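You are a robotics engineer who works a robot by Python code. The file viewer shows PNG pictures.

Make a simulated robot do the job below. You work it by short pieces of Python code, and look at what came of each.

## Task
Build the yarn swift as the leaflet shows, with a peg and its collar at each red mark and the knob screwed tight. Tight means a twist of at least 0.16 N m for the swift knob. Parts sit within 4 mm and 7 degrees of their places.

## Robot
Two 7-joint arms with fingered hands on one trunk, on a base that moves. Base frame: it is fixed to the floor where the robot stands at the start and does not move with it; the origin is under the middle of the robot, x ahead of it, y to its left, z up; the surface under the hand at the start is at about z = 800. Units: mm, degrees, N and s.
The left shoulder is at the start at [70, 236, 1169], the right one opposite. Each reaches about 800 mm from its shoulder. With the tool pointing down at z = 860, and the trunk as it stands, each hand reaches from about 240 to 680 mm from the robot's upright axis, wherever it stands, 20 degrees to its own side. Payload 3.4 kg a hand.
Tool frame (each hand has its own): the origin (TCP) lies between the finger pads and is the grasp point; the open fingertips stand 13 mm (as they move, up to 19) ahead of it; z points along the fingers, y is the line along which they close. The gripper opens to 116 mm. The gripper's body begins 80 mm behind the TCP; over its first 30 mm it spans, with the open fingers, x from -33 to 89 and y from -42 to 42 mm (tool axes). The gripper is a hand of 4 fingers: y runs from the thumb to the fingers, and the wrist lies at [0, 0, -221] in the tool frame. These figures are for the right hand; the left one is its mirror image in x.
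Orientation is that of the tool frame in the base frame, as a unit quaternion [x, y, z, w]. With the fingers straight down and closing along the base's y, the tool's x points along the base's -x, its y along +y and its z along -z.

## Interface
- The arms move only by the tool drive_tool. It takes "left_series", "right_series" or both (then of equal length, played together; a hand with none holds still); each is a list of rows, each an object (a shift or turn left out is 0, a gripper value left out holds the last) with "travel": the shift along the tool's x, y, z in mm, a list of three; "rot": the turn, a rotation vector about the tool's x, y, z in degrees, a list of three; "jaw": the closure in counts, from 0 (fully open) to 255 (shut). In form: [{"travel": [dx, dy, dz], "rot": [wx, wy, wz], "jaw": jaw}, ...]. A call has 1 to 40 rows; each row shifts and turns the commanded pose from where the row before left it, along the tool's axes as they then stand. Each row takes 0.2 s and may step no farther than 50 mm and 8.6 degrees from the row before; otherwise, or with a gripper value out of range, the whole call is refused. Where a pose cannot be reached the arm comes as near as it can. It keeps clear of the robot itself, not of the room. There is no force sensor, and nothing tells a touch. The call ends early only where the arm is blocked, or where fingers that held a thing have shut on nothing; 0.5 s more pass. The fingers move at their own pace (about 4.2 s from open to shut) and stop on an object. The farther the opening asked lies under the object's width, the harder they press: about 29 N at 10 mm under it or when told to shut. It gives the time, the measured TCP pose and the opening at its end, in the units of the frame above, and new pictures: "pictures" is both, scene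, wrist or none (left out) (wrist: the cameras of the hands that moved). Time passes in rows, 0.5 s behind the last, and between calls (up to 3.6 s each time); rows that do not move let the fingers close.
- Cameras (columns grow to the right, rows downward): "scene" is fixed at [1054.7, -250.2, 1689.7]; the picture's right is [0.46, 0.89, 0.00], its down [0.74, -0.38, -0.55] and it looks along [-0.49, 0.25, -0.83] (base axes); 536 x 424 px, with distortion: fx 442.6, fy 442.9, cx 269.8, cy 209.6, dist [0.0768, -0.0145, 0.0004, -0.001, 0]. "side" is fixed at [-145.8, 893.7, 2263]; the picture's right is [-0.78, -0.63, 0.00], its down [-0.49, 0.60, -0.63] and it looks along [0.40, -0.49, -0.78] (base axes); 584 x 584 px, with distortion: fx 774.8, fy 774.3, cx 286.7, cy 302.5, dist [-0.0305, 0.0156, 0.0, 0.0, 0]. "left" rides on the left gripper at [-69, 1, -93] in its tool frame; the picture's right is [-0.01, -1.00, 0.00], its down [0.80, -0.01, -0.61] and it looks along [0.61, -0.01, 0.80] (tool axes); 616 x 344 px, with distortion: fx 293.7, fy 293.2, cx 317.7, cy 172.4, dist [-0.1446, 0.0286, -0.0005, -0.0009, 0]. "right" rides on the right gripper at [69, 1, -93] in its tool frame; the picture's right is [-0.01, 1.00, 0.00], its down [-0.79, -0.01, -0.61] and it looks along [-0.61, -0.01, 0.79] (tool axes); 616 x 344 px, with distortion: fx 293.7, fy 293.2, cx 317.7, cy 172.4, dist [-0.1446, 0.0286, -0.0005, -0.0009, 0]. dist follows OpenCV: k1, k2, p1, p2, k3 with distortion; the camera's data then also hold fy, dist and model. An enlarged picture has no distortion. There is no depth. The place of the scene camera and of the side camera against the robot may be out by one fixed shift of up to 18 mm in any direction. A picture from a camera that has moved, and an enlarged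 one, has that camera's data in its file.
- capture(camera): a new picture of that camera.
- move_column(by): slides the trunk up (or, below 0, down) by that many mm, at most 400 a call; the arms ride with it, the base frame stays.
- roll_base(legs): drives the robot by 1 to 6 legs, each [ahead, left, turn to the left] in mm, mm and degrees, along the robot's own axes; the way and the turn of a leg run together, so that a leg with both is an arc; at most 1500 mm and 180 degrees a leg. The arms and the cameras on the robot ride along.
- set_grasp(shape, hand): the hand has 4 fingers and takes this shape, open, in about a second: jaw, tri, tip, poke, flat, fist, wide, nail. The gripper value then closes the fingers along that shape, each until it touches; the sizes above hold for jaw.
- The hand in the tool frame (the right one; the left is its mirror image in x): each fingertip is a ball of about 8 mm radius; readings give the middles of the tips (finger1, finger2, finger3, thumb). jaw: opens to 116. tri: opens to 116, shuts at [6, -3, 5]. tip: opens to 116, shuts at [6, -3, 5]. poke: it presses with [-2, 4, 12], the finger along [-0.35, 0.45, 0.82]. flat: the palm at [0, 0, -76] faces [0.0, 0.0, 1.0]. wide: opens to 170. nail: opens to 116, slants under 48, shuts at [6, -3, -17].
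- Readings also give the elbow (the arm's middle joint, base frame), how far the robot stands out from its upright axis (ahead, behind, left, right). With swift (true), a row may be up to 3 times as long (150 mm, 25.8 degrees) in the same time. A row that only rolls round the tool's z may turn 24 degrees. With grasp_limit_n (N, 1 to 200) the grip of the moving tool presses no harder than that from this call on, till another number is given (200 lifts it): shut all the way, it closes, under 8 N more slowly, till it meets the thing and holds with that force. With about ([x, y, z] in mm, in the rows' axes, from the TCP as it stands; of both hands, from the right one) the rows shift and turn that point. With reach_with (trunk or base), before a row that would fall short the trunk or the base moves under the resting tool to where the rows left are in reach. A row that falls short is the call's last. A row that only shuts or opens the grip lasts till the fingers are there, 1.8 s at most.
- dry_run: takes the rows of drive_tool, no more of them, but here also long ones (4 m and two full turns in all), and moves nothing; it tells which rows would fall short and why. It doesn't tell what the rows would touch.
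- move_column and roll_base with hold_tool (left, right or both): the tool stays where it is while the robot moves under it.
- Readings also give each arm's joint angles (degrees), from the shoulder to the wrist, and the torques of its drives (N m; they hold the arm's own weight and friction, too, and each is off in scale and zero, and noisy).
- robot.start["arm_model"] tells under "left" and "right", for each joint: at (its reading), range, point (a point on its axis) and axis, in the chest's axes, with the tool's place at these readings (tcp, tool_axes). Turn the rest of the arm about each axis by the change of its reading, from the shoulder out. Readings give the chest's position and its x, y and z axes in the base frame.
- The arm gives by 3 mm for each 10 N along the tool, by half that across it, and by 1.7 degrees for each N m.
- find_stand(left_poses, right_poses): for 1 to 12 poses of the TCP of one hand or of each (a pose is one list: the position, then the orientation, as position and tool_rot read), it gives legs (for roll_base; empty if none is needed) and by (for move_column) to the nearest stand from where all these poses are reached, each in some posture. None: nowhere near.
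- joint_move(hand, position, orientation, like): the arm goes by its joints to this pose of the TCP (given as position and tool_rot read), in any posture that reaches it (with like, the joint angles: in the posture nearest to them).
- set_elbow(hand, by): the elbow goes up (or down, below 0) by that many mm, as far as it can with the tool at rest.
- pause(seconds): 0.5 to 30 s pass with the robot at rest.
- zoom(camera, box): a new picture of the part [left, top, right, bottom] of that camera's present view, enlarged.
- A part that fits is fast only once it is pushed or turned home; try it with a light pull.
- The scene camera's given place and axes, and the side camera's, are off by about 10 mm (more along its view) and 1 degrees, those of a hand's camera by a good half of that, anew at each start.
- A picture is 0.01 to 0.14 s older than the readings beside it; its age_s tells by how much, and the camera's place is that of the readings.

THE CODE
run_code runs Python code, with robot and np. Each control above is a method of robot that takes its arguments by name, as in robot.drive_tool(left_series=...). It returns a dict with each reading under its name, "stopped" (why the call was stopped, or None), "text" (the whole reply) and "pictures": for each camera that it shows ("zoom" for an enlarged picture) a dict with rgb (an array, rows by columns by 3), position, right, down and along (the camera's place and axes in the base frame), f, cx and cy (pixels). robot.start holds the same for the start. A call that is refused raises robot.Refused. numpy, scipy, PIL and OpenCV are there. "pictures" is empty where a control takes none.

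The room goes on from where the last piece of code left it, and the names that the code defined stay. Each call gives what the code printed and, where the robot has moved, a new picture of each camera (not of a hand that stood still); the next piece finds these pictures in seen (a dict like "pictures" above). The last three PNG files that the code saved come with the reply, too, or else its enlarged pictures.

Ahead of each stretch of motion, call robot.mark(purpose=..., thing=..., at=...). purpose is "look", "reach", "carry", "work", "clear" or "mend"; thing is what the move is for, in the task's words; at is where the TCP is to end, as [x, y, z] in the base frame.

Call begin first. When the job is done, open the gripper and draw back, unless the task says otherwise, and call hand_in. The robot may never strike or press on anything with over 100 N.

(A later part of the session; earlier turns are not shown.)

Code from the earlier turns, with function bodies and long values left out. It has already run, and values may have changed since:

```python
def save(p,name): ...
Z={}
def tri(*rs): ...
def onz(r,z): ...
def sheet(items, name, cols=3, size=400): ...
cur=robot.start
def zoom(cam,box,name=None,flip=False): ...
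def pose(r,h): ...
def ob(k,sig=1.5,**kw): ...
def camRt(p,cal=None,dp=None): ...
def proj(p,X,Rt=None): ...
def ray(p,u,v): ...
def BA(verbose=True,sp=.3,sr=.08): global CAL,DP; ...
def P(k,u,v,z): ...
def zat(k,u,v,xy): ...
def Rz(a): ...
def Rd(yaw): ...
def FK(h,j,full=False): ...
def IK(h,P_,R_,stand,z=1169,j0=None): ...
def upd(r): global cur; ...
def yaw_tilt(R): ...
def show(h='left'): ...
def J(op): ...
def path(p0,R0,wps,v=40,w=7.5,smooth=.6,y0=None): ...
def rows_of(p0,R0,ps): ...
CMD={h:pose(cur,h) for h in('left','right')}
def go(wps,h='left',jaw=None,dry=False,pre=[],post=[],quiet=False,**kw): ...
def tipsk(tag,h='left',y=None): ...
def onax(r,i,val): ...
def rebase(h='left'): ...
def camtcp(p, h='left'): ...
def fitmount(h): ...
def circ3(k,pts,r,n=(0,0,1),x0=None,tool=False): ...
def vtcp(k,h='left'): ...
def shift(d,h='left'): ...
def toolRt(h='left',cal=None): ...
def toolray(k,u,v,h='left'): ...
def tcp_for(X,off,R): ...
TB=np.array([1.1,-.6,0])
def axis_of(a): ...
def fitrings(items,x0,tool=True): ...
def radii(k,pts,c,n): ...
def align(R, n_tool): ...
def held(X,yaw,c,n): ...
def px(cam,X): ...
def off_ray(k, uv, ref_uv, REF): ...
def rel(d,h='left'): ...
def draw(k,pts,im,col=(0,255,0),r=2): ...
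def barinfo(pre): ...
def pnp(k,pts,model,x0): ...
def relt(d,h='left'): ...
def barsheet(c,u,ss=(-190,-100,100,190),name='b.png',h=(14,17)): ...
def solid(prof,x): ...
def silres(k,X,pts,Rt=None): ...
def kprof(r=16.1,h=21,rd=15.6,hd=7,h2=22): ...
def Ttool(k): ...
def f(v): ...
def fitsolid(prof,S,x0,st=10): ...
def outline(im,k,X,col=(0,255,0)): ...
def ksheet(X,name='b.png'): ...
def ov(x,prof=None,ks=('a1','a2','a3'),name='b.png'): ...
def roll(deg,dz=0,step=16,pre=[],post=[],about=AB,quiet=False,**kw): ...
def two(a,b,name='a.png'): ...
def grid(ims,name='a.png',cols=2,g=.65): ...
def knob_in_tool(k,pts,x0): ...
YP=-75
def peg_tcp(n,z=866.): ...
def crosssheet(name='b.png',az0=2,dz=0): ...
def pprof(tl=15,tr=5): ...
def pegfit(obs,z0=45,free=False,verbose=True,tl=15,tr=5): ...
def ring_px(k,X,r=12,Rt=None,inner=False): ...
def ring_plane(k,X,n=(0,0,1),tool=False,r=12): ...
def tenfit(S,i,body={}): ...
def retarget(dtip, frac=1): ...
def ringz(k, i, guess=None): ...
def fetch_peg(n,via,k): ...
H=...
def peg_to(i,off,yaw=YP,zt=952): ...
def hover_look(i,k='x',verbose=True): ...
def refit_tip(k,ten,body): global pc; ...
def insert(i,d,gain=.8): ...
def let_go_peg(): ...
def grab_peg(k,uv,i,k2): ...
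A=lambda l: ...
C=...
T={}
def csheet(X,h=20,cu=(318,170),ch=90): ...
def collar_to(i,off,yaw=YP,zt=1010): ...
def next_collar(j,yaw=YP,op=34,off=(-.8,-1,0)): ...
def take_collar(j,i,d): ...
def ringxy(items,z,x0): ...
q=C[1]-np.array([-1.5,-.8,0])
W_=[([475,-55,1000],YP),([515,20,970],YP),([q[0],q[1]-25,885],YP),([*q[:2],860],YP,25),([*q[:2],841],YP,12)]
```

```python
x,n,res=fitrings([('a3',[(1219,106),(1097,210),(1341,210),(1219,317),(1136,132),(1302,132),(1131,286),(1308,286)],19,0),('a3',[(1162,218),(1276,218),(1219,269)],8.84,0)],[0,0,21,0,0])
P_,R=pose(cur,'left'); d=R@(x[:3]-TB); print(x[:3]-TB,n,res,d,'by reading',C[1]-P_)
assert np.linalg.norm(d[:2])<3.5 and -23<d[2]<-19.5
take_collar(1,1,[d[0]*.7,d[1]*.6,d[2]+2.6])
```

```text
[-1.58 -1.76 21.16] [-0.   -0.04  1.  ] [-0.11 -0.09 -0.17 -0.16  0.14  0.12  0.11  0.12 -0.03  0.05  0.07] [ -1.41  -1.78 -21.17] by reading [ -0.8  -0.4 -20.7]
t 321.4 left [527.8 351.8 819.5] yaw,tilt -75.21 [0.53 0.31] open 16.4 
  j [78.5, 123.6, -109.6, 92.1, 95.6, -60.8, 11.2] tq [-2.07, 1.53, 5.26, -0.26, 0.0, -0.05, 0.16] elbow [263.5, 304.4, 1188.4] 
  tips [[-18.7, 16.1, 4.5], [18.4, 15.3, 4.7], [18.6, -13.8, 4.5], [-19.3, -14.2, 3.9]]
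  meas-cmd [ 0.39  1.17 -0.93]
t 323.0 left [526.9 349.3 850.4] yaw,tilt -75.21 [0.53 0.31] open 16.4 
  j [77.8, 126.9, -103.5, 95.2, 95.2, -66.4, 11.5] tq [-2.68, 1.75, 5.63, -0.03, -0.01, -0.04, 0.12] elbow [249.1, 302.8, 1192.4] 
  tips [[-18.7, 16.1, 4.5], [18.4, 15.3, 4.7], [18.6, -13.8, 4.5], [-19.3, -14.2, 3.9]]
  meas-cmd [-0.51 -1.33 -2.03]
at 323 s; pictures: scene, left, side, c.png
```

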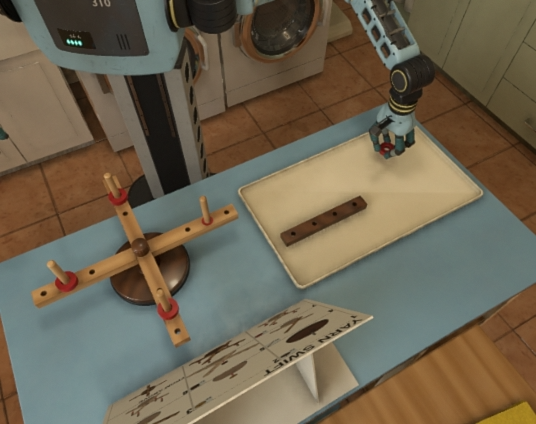

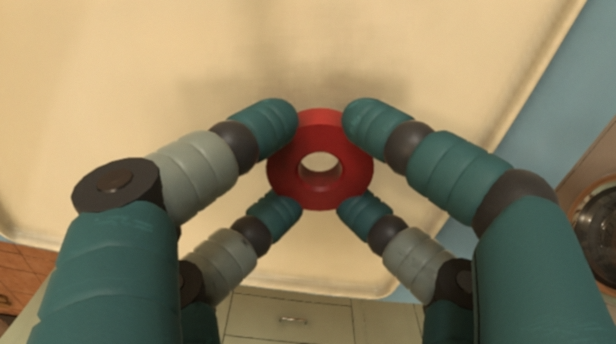

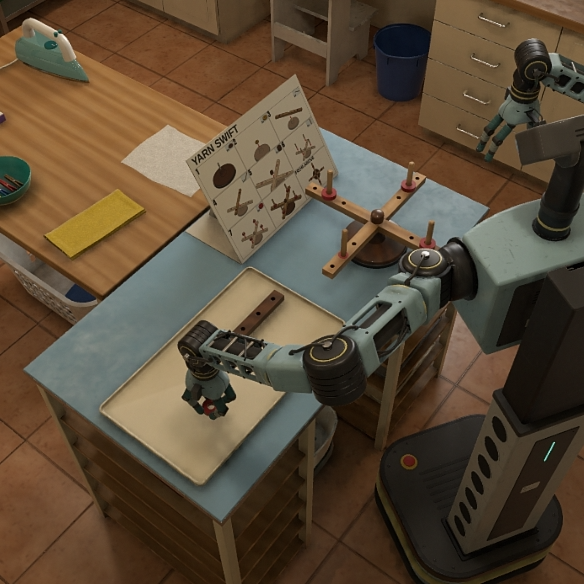

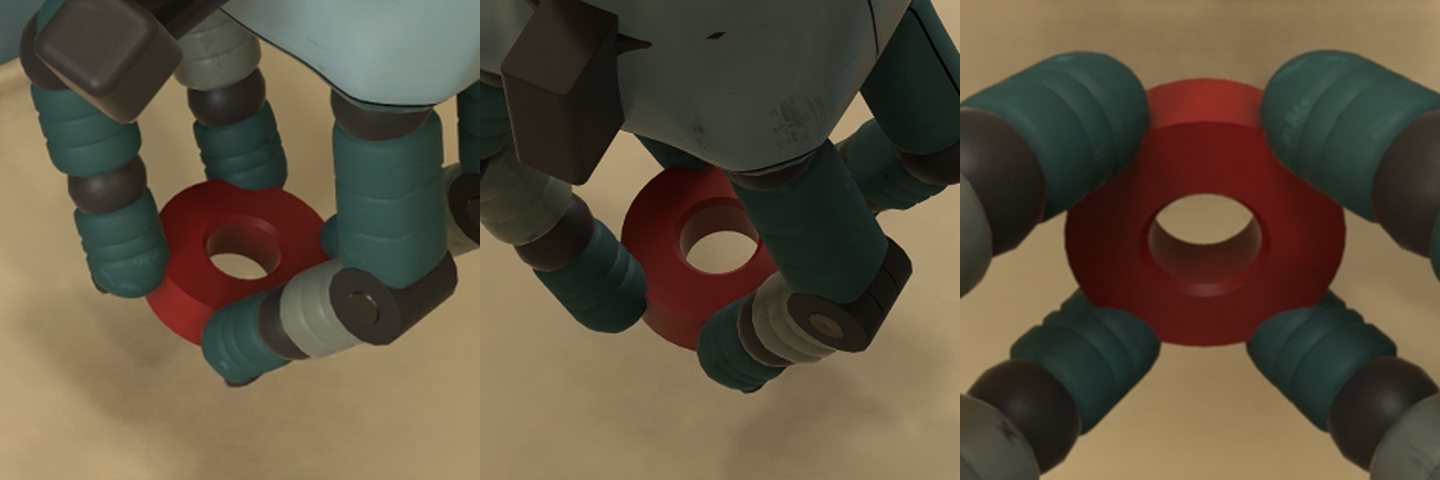

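```python
x,n,res=fitrings([('a3',[(1205,121),(1065,234),(1345,233),(1204,346),(1166,341),(1243,341),(1075,279),(1335,279)],19,0),('a3',[(1139,242),(1271,242),(1204,297)],8.84,0)],[0,0,3,0,0])
print(x[:3]-TB,n,res); cc=x[:3]-TB+[0,0,12]
W_=collar_to(1,[0,-.8,-.5])
t_=robot.dry_run(left_series=rows_of(*CMD['left'],path(*CMD['left'],W_,smooth=1)))['text']; print(t_)
if 'every row is in reach' in t_:
    go(W_,smooth=1,post=[{}])
    csheet(T[1]+[0,0,8],18,(322,152),75)
```

```text
[-0.63  0.68  1.85] [-0.02 -0.01  1.  ] [ 0.13 -0.15 -0.17  0.02 -0.12 -0.15  0.09  0.11  0.09  0.1   0.29]
every row is in reach
left fingertips at the last pose, as now bent (base frame): [[569.0, -153.0, 984.0], [558.0, -117.0, 984.0], [530.0, -124.0, 984.0], [540.0, -161.0, 984.0]]
t 327.0 left [ 548.3 -139.5  989.3] yaw,tilt -75.21 [0.53 0.31] open 15.9 
  j [76.6, 62.9, -67.8, 119.4, 89.8, -102.3, 100.4] tq [11.47, 1.01, 5.62, 0.97, -0.02, -0.02, 0.21] elbow [498.7, 153.3, 1149.1] 
  tips [[-19.5, 15.0, 4.0], [19.3, 15.1, 3.0], [18.6, -13.8, 4.5], [-19.3, -14.2, 3.9]]
  meas-cmd [-0.08 -1.46 -2.56]
at 327 s; pictures: scene, left, side, c.png
```

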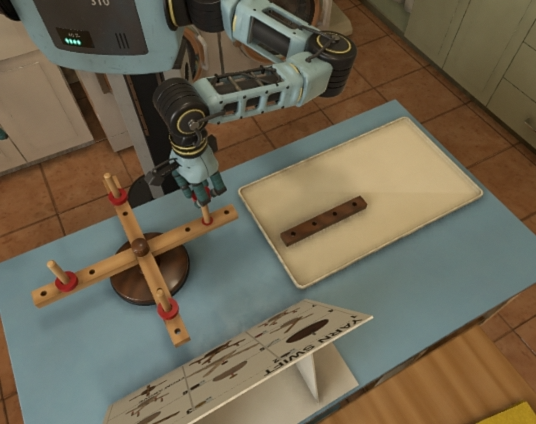

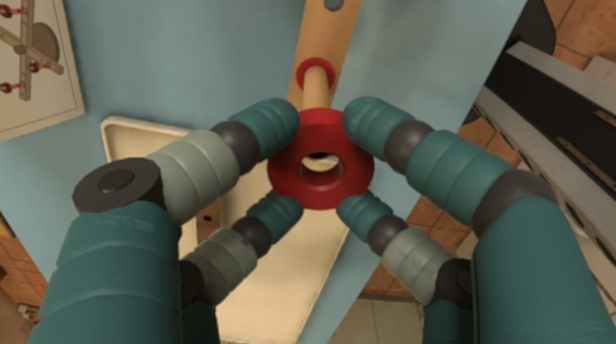

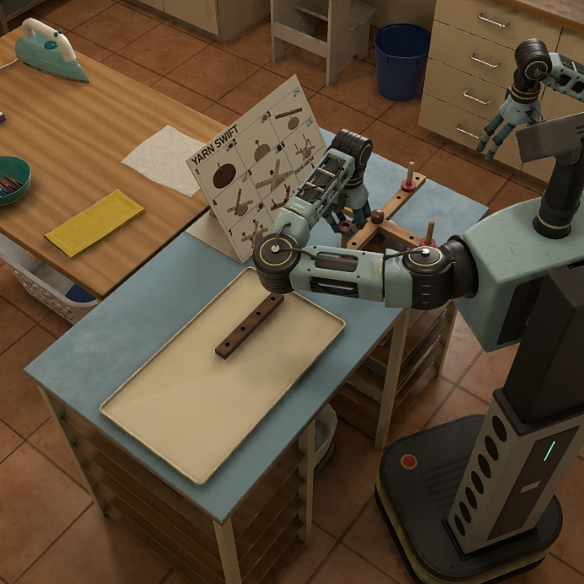

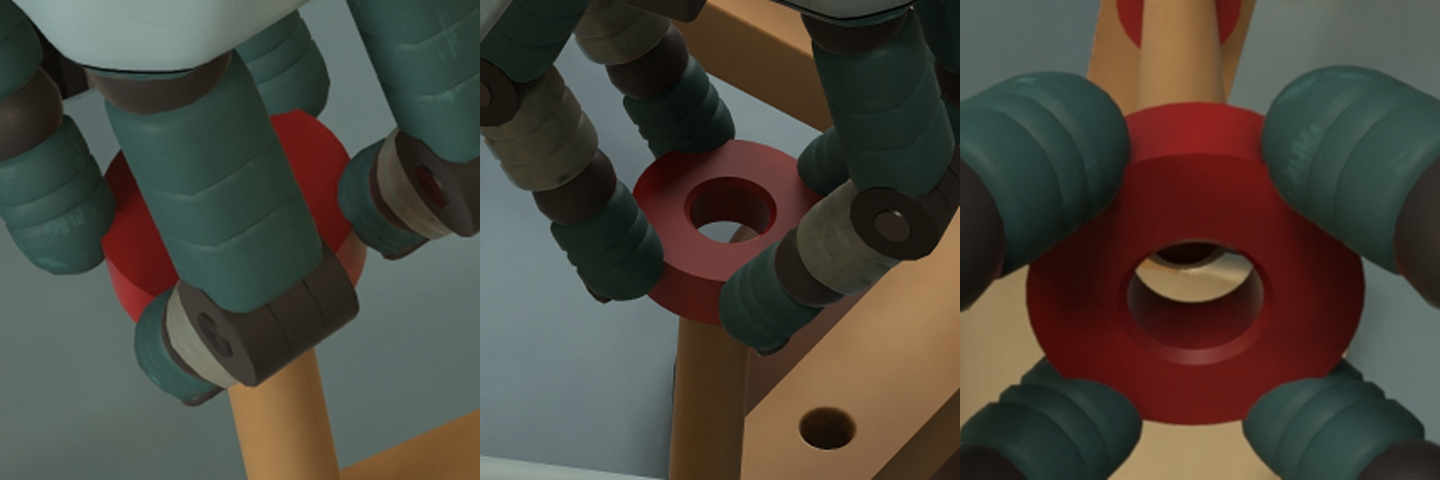

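```python
x,n,res=fitrings([('a1',[(303,111),(330,129),(350,157),(120,152),(107,180),(106,250),(128,278),(158,295),(352,228),(336,254)],19,0),('a2',[(684,209),(730,176),(777,210),(730,243)],8.84,0),('a2',[(735,139),(770,146),(796,161),(640,175),(632,200),(670,264),(722,281)],19,0)],[*(T[1]+[0,0,18]),0,0],tool=False)
print(x,n,res); print('peg top - collar bottom',T[1]-(x[:3]-12*n))
x,n,res=fitrings([('a3',[(1196,153),(1026,289),(1365,288),(1195,425),(1142,417),(1243,418),(1037,342),(1354,340)],19,0),('a3',[(1115,298),(1276,298),(1195,364)],8.84,0)],[0,0,3,0,0])
print(x[:3]-TB,n,res)
P_,R=pose(cur,'left'); print('by reading',T[1]-(P_+R@(x[:3]-TB+[0,0,12])))
```

```text
[ 548.41 -140.2   987.55    1.09   -1.21] [-0.02 -0.02  1.  ] [-0.1   0.01  0.   -0.19 -0.66 -0.11 -0.07 -0.25  0.39  0.39 -0.34  0.13  0.41 -0.04 -0.03  0.21 -0.1  -0.23 -0.54 -0.29 -0.09]
peg top - collar bottom [ 0.53  0.7  -4.05]
[-1.04  0.4   1.72] [-0.02 -0.01  1.  ] [ 0.04 -0.15 -0.16  0.13 -0.13 -0.11  0.09  0.08  0.16  0.17  0.1 ]
by reading [ 0.32  1.01 -4.07]
at 327 s; pictures: none, as the robot has not moved
```

```python
go([rel([.7,.7,-2]),rel([.7,.7,-18])],v=4)
csheet(T[1]+[0,0,-4],18,(322,152),75)
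```

```text
t 328.7 left [ 547.5 -138.5  971. ] yaw,tilt -75.21 [0.46 0.22] open 15.9 
  j [74.4, 63.7, -68.8, 119.8, 87.7, -100.0, 99.8] tq [11.18, 0.39, 5.6, 0.89, -0.03, 0.0, 0.18] elbow [492.2, 157.5, 1144.3] 
  tips [[-19.5, 15.0, 4.0], [19.3, 15.1, 3.0], [18.6, -13.8, 4.5], [-19.3, -14.2, 3.9]]
  meas-cmd [-1.58 -1.16 -2.86]
at 329 s; pictures: scene, left, side, c.png
```

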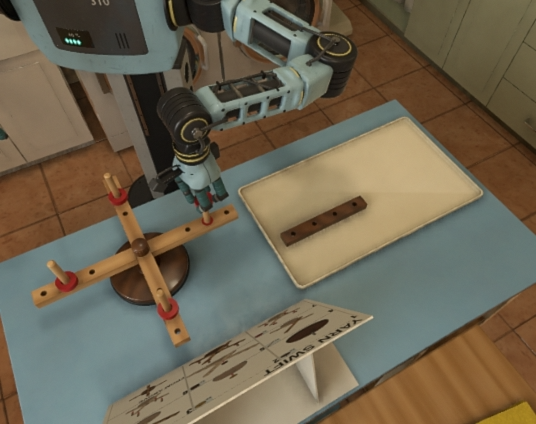

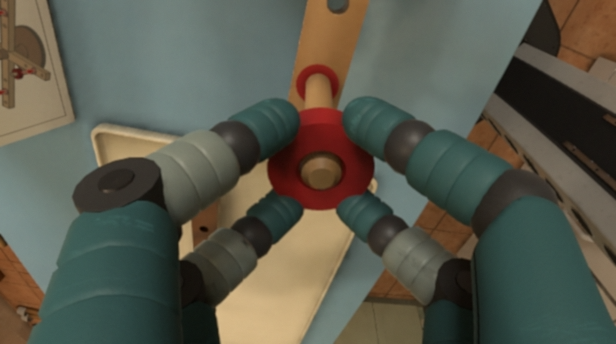

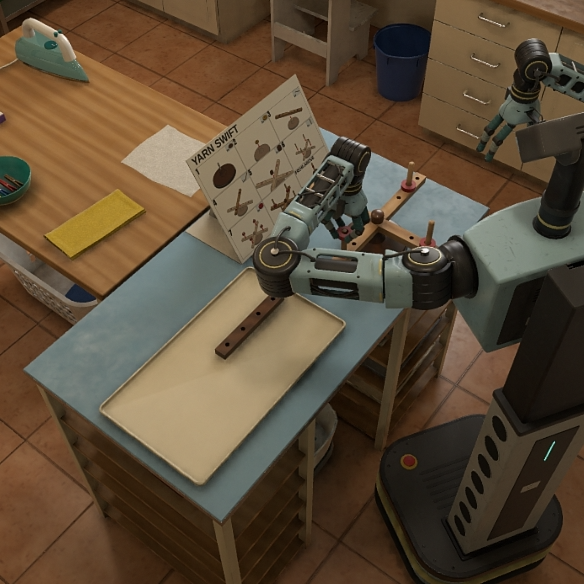

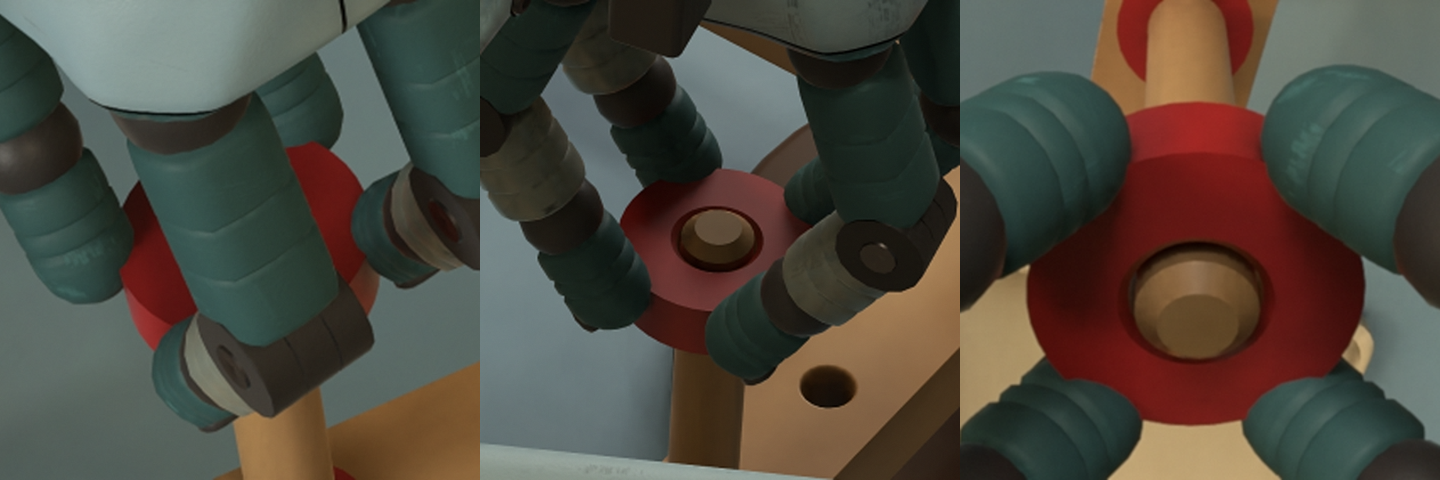

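```python
go([rel([0,.2,-60])+(15,),rel([0,.2,-68.6])+(5,)])
csheet(H[1]+[0,0,10],18,(322,172),110)
p=CMD['left'][0]; y0=CMD['left'][1]
WF=[rel([0,0,14])+(12,),([*p[:2],1012],y0,32),([p[0]+15,p[1]+40,1022],y0),([600,90,1022],y0)]
go(WF,dry=True)
```

```text
t 331.3 left [ 548.2 -137.6  900. ] yaw,tilt -75.21 [0.53 0.31] open 15.8 
  j [69.5, 64.2, -76.1, 119.1, 80.2, -90.6, 98.9] tq [11.18, 1.24, 5.83, 1.68, -0.09, 0.05, 0.19] elbow [490.8, 160.3, 1126.2] 
  tips [[-19.5, 15.0, 4.0], [19.3, 15.1, 3.0], [18.6, -13.8, 4.5], [-20.6, -13.8, 4.4]]
  meas-cmd [-0.88 -0.46 -5.26]
12 every row is in reach
left fingertips at the last pose, as now bent (base frame): [[620.0, 74.0, 1015.0], [610.0, 111.0, 1017.0], [582.0, 104.0, 1016.0], [592.0, 66.0, 1015.0]]
at 331 s; pictures: scene, left, side, c.png
```

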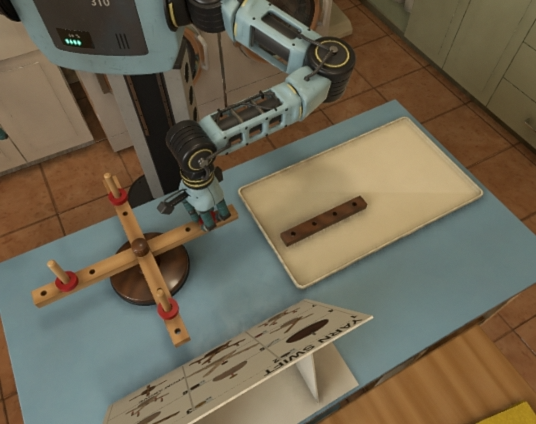

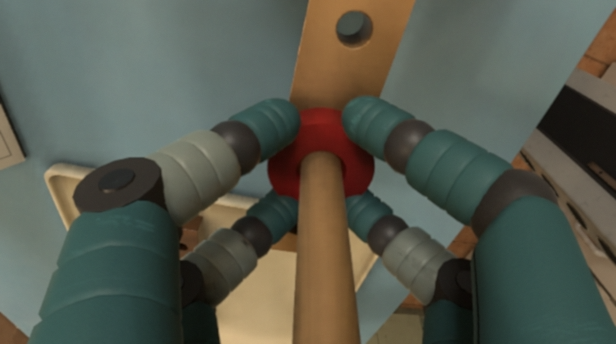

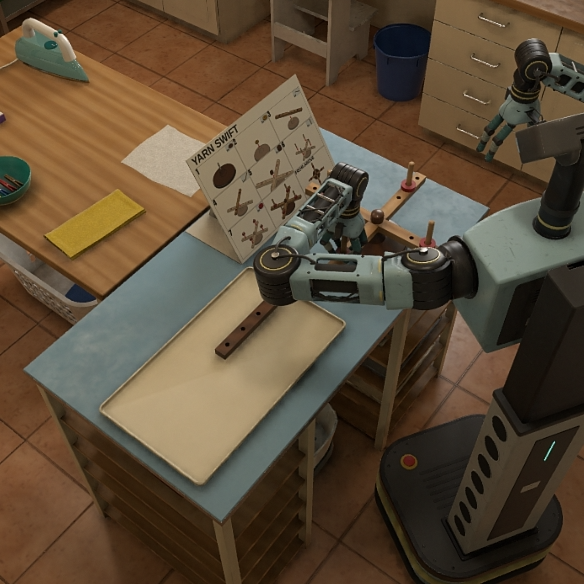

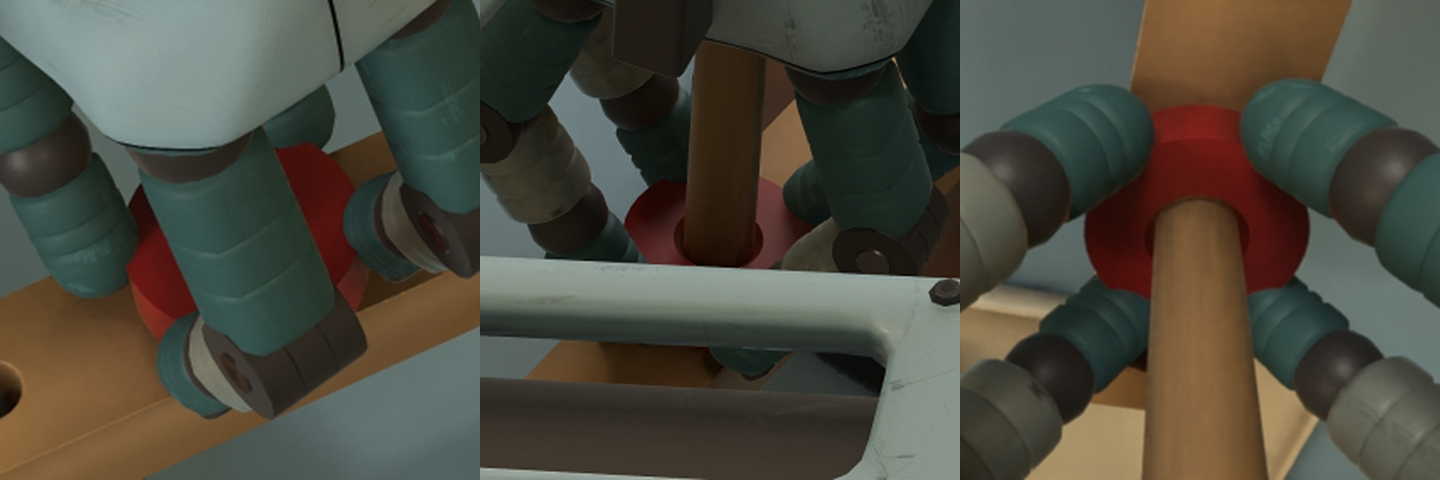

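```python
robot.mark(purpose='clear',thing='collar',at=[610,160,1010])
go([],post=[{'jaw':J(34)}],quiet=True)
WF[-1]=([610,160,1010],y0)
go(WF,jaw={5:0},post=[{}])
crosssheet('b.png',2,10)
Z['fin']=zoom('scene',[20,160,250,360],'fin.png')
Z['fin2']=zoom('side',[295,150,455,290],'fin2.png')
```

```text
t 335.8 left [ 608.9  159.5 1008.2] yaw,tilt -75.21 [0.37 0.29] open 114.6 
  j [76.3, 109.1, -69.2, 108.6, 96.6, -96.3, 45.7] tq [3.25, 1.86, 5.99, 0.31, -0.05, -0.02, 0.18] elbow [334.0, 289.8, 1196.3] 
  tips [[-19.1, 66.5, 3.5], [18.8, 66.0, 4.0], [18.9, -66.3, 5.2], [-19.1, -66.1, 4.2]]
  meas-cmd [-1.1 -0.5 -1.8]
at 336 s; pictures: scene, left, side, b.png, fin.png, fin2.png
```

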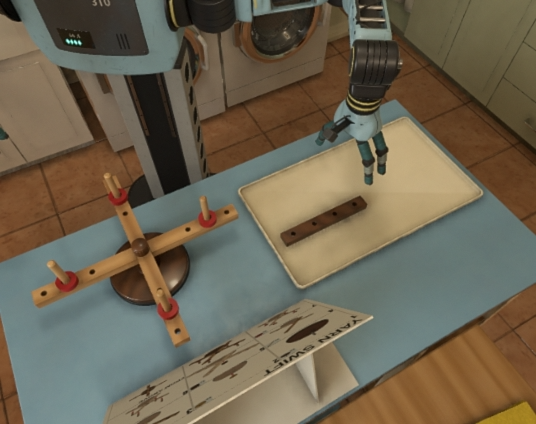

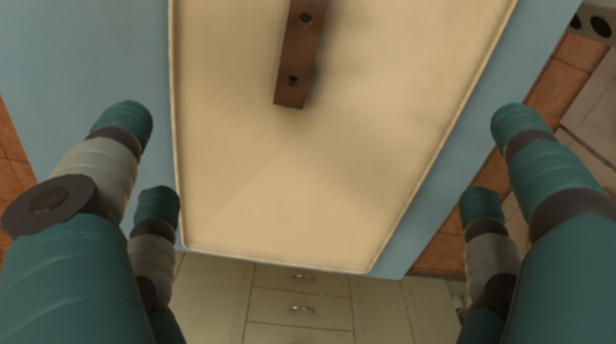

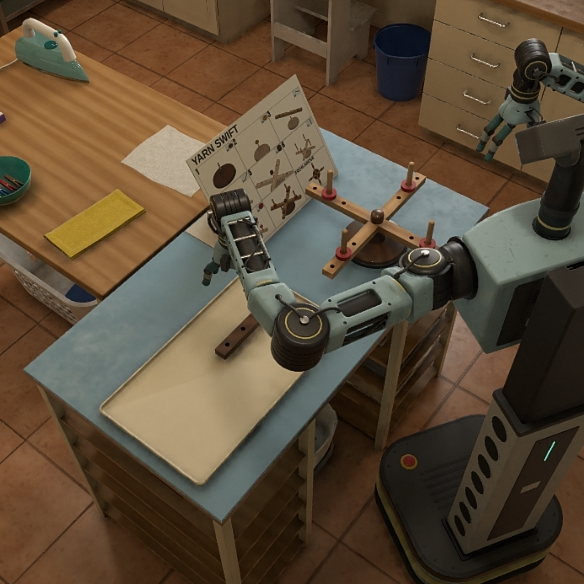

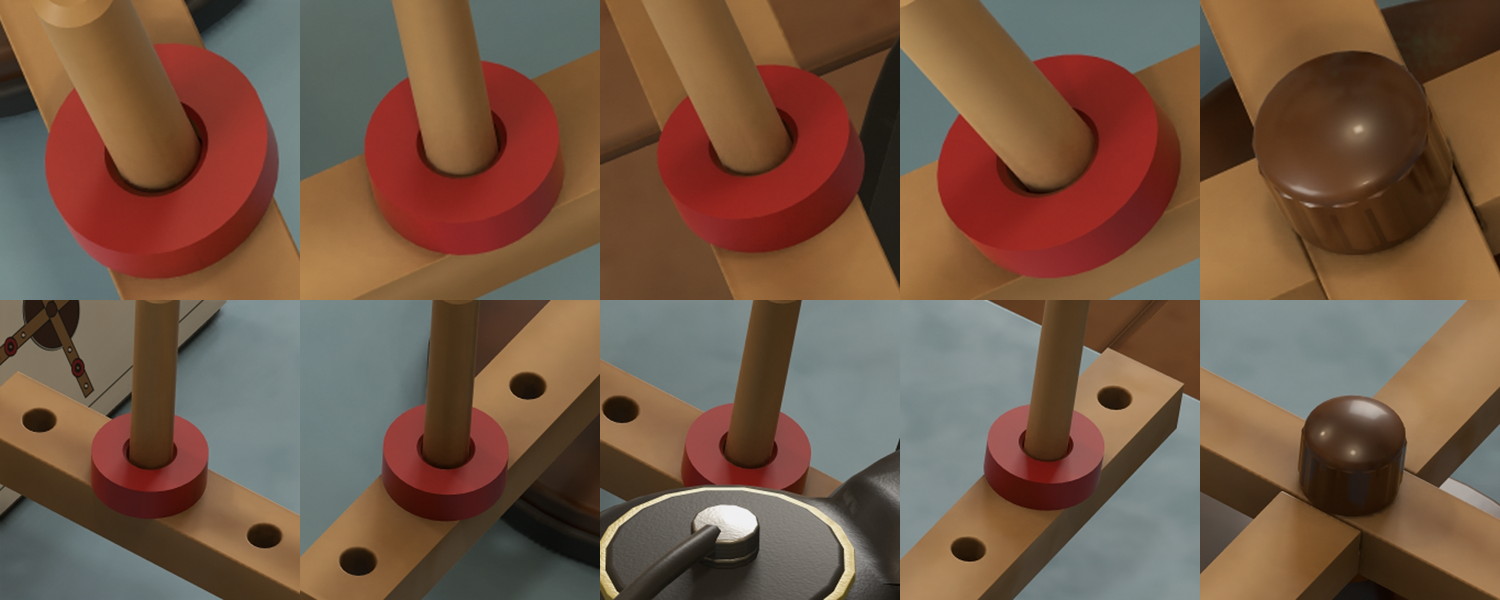

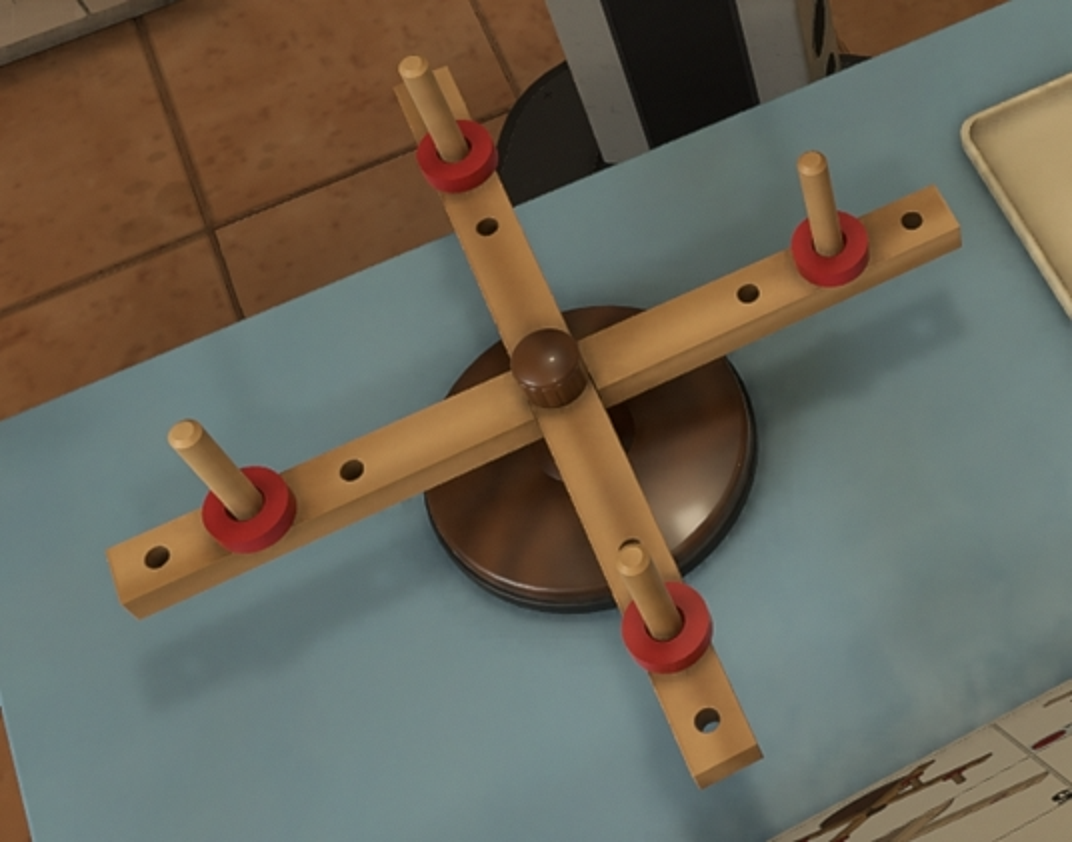

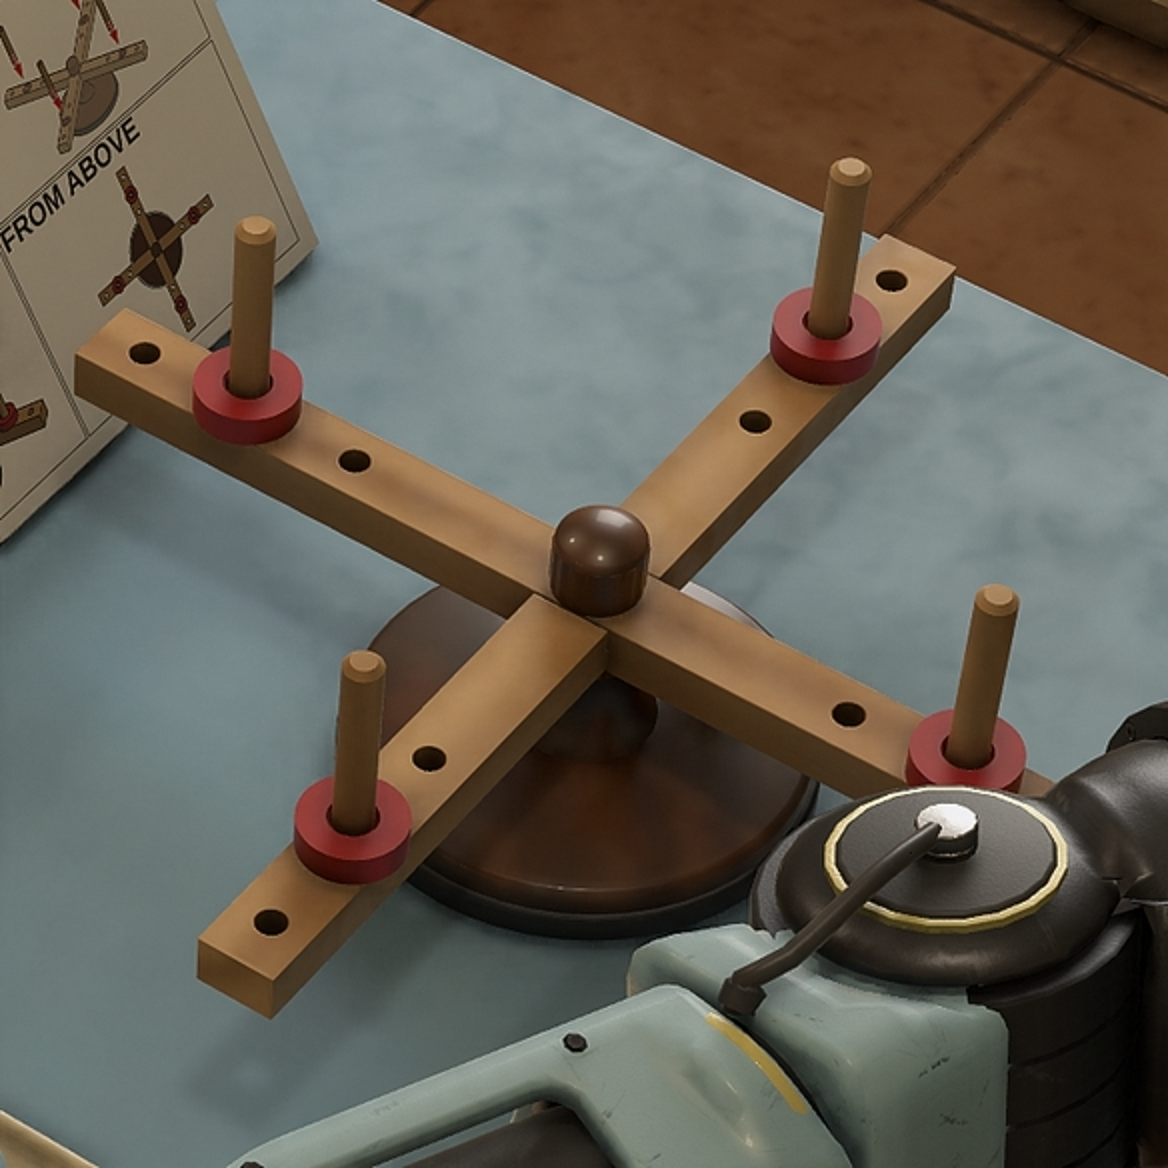

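```python
for i,(a,b) in enumerate([((157,148),(150,451.5)),((462,141),(446,448.5)),((753.5,141.5),(748,448)),((1047.5,152),(1046,443.5))]):
    X=tri(ray('e%d'%i,*a),ray('f%d'%i,*b))[0]; print('collar',i,X,X-H[i])
for i,(a,b) in enumerate([((631,555),(255,226)),((812,160),(364,661)),((413,65),(998,594)),((184,431),(851,166))]):
    X=tri(ray('fin',*a),ray('fin2',*b))[0]; print('peg',i,X,X-H[i])
```

```text
collar 0 [ 699.99 -278.93  898.5 ] [ 0.03  0.7  11.6 ]
collar 1 [ 548.62 -138.53  899.17] [-0.77  0.83 11.59]
collar 2 [ 409.88 -289.19  899.16] [ 0.    0.36 11.12]
collar 3 [ 560.19 -430.66  898.7 ] [ 1.31 -0.74 11.66]
peg 0 [ 699.26 -278.54  971.9 ] [-0.7   1.09 85.  ]
peg 1 [ 549.11 -138.9   971.91] [-0.27  0.46 84.33]
peg 2 [ 410.53 -289.59  971.43] [ 0.65 -0.04 83.39]
peg 3 [ 560.15 -429.48  971.89] [ 1.27  0.45 84.85]
at 336 s; pictures: none, as the robot has not moved
```

Request:
hand_in()

```text
Handed in.
```

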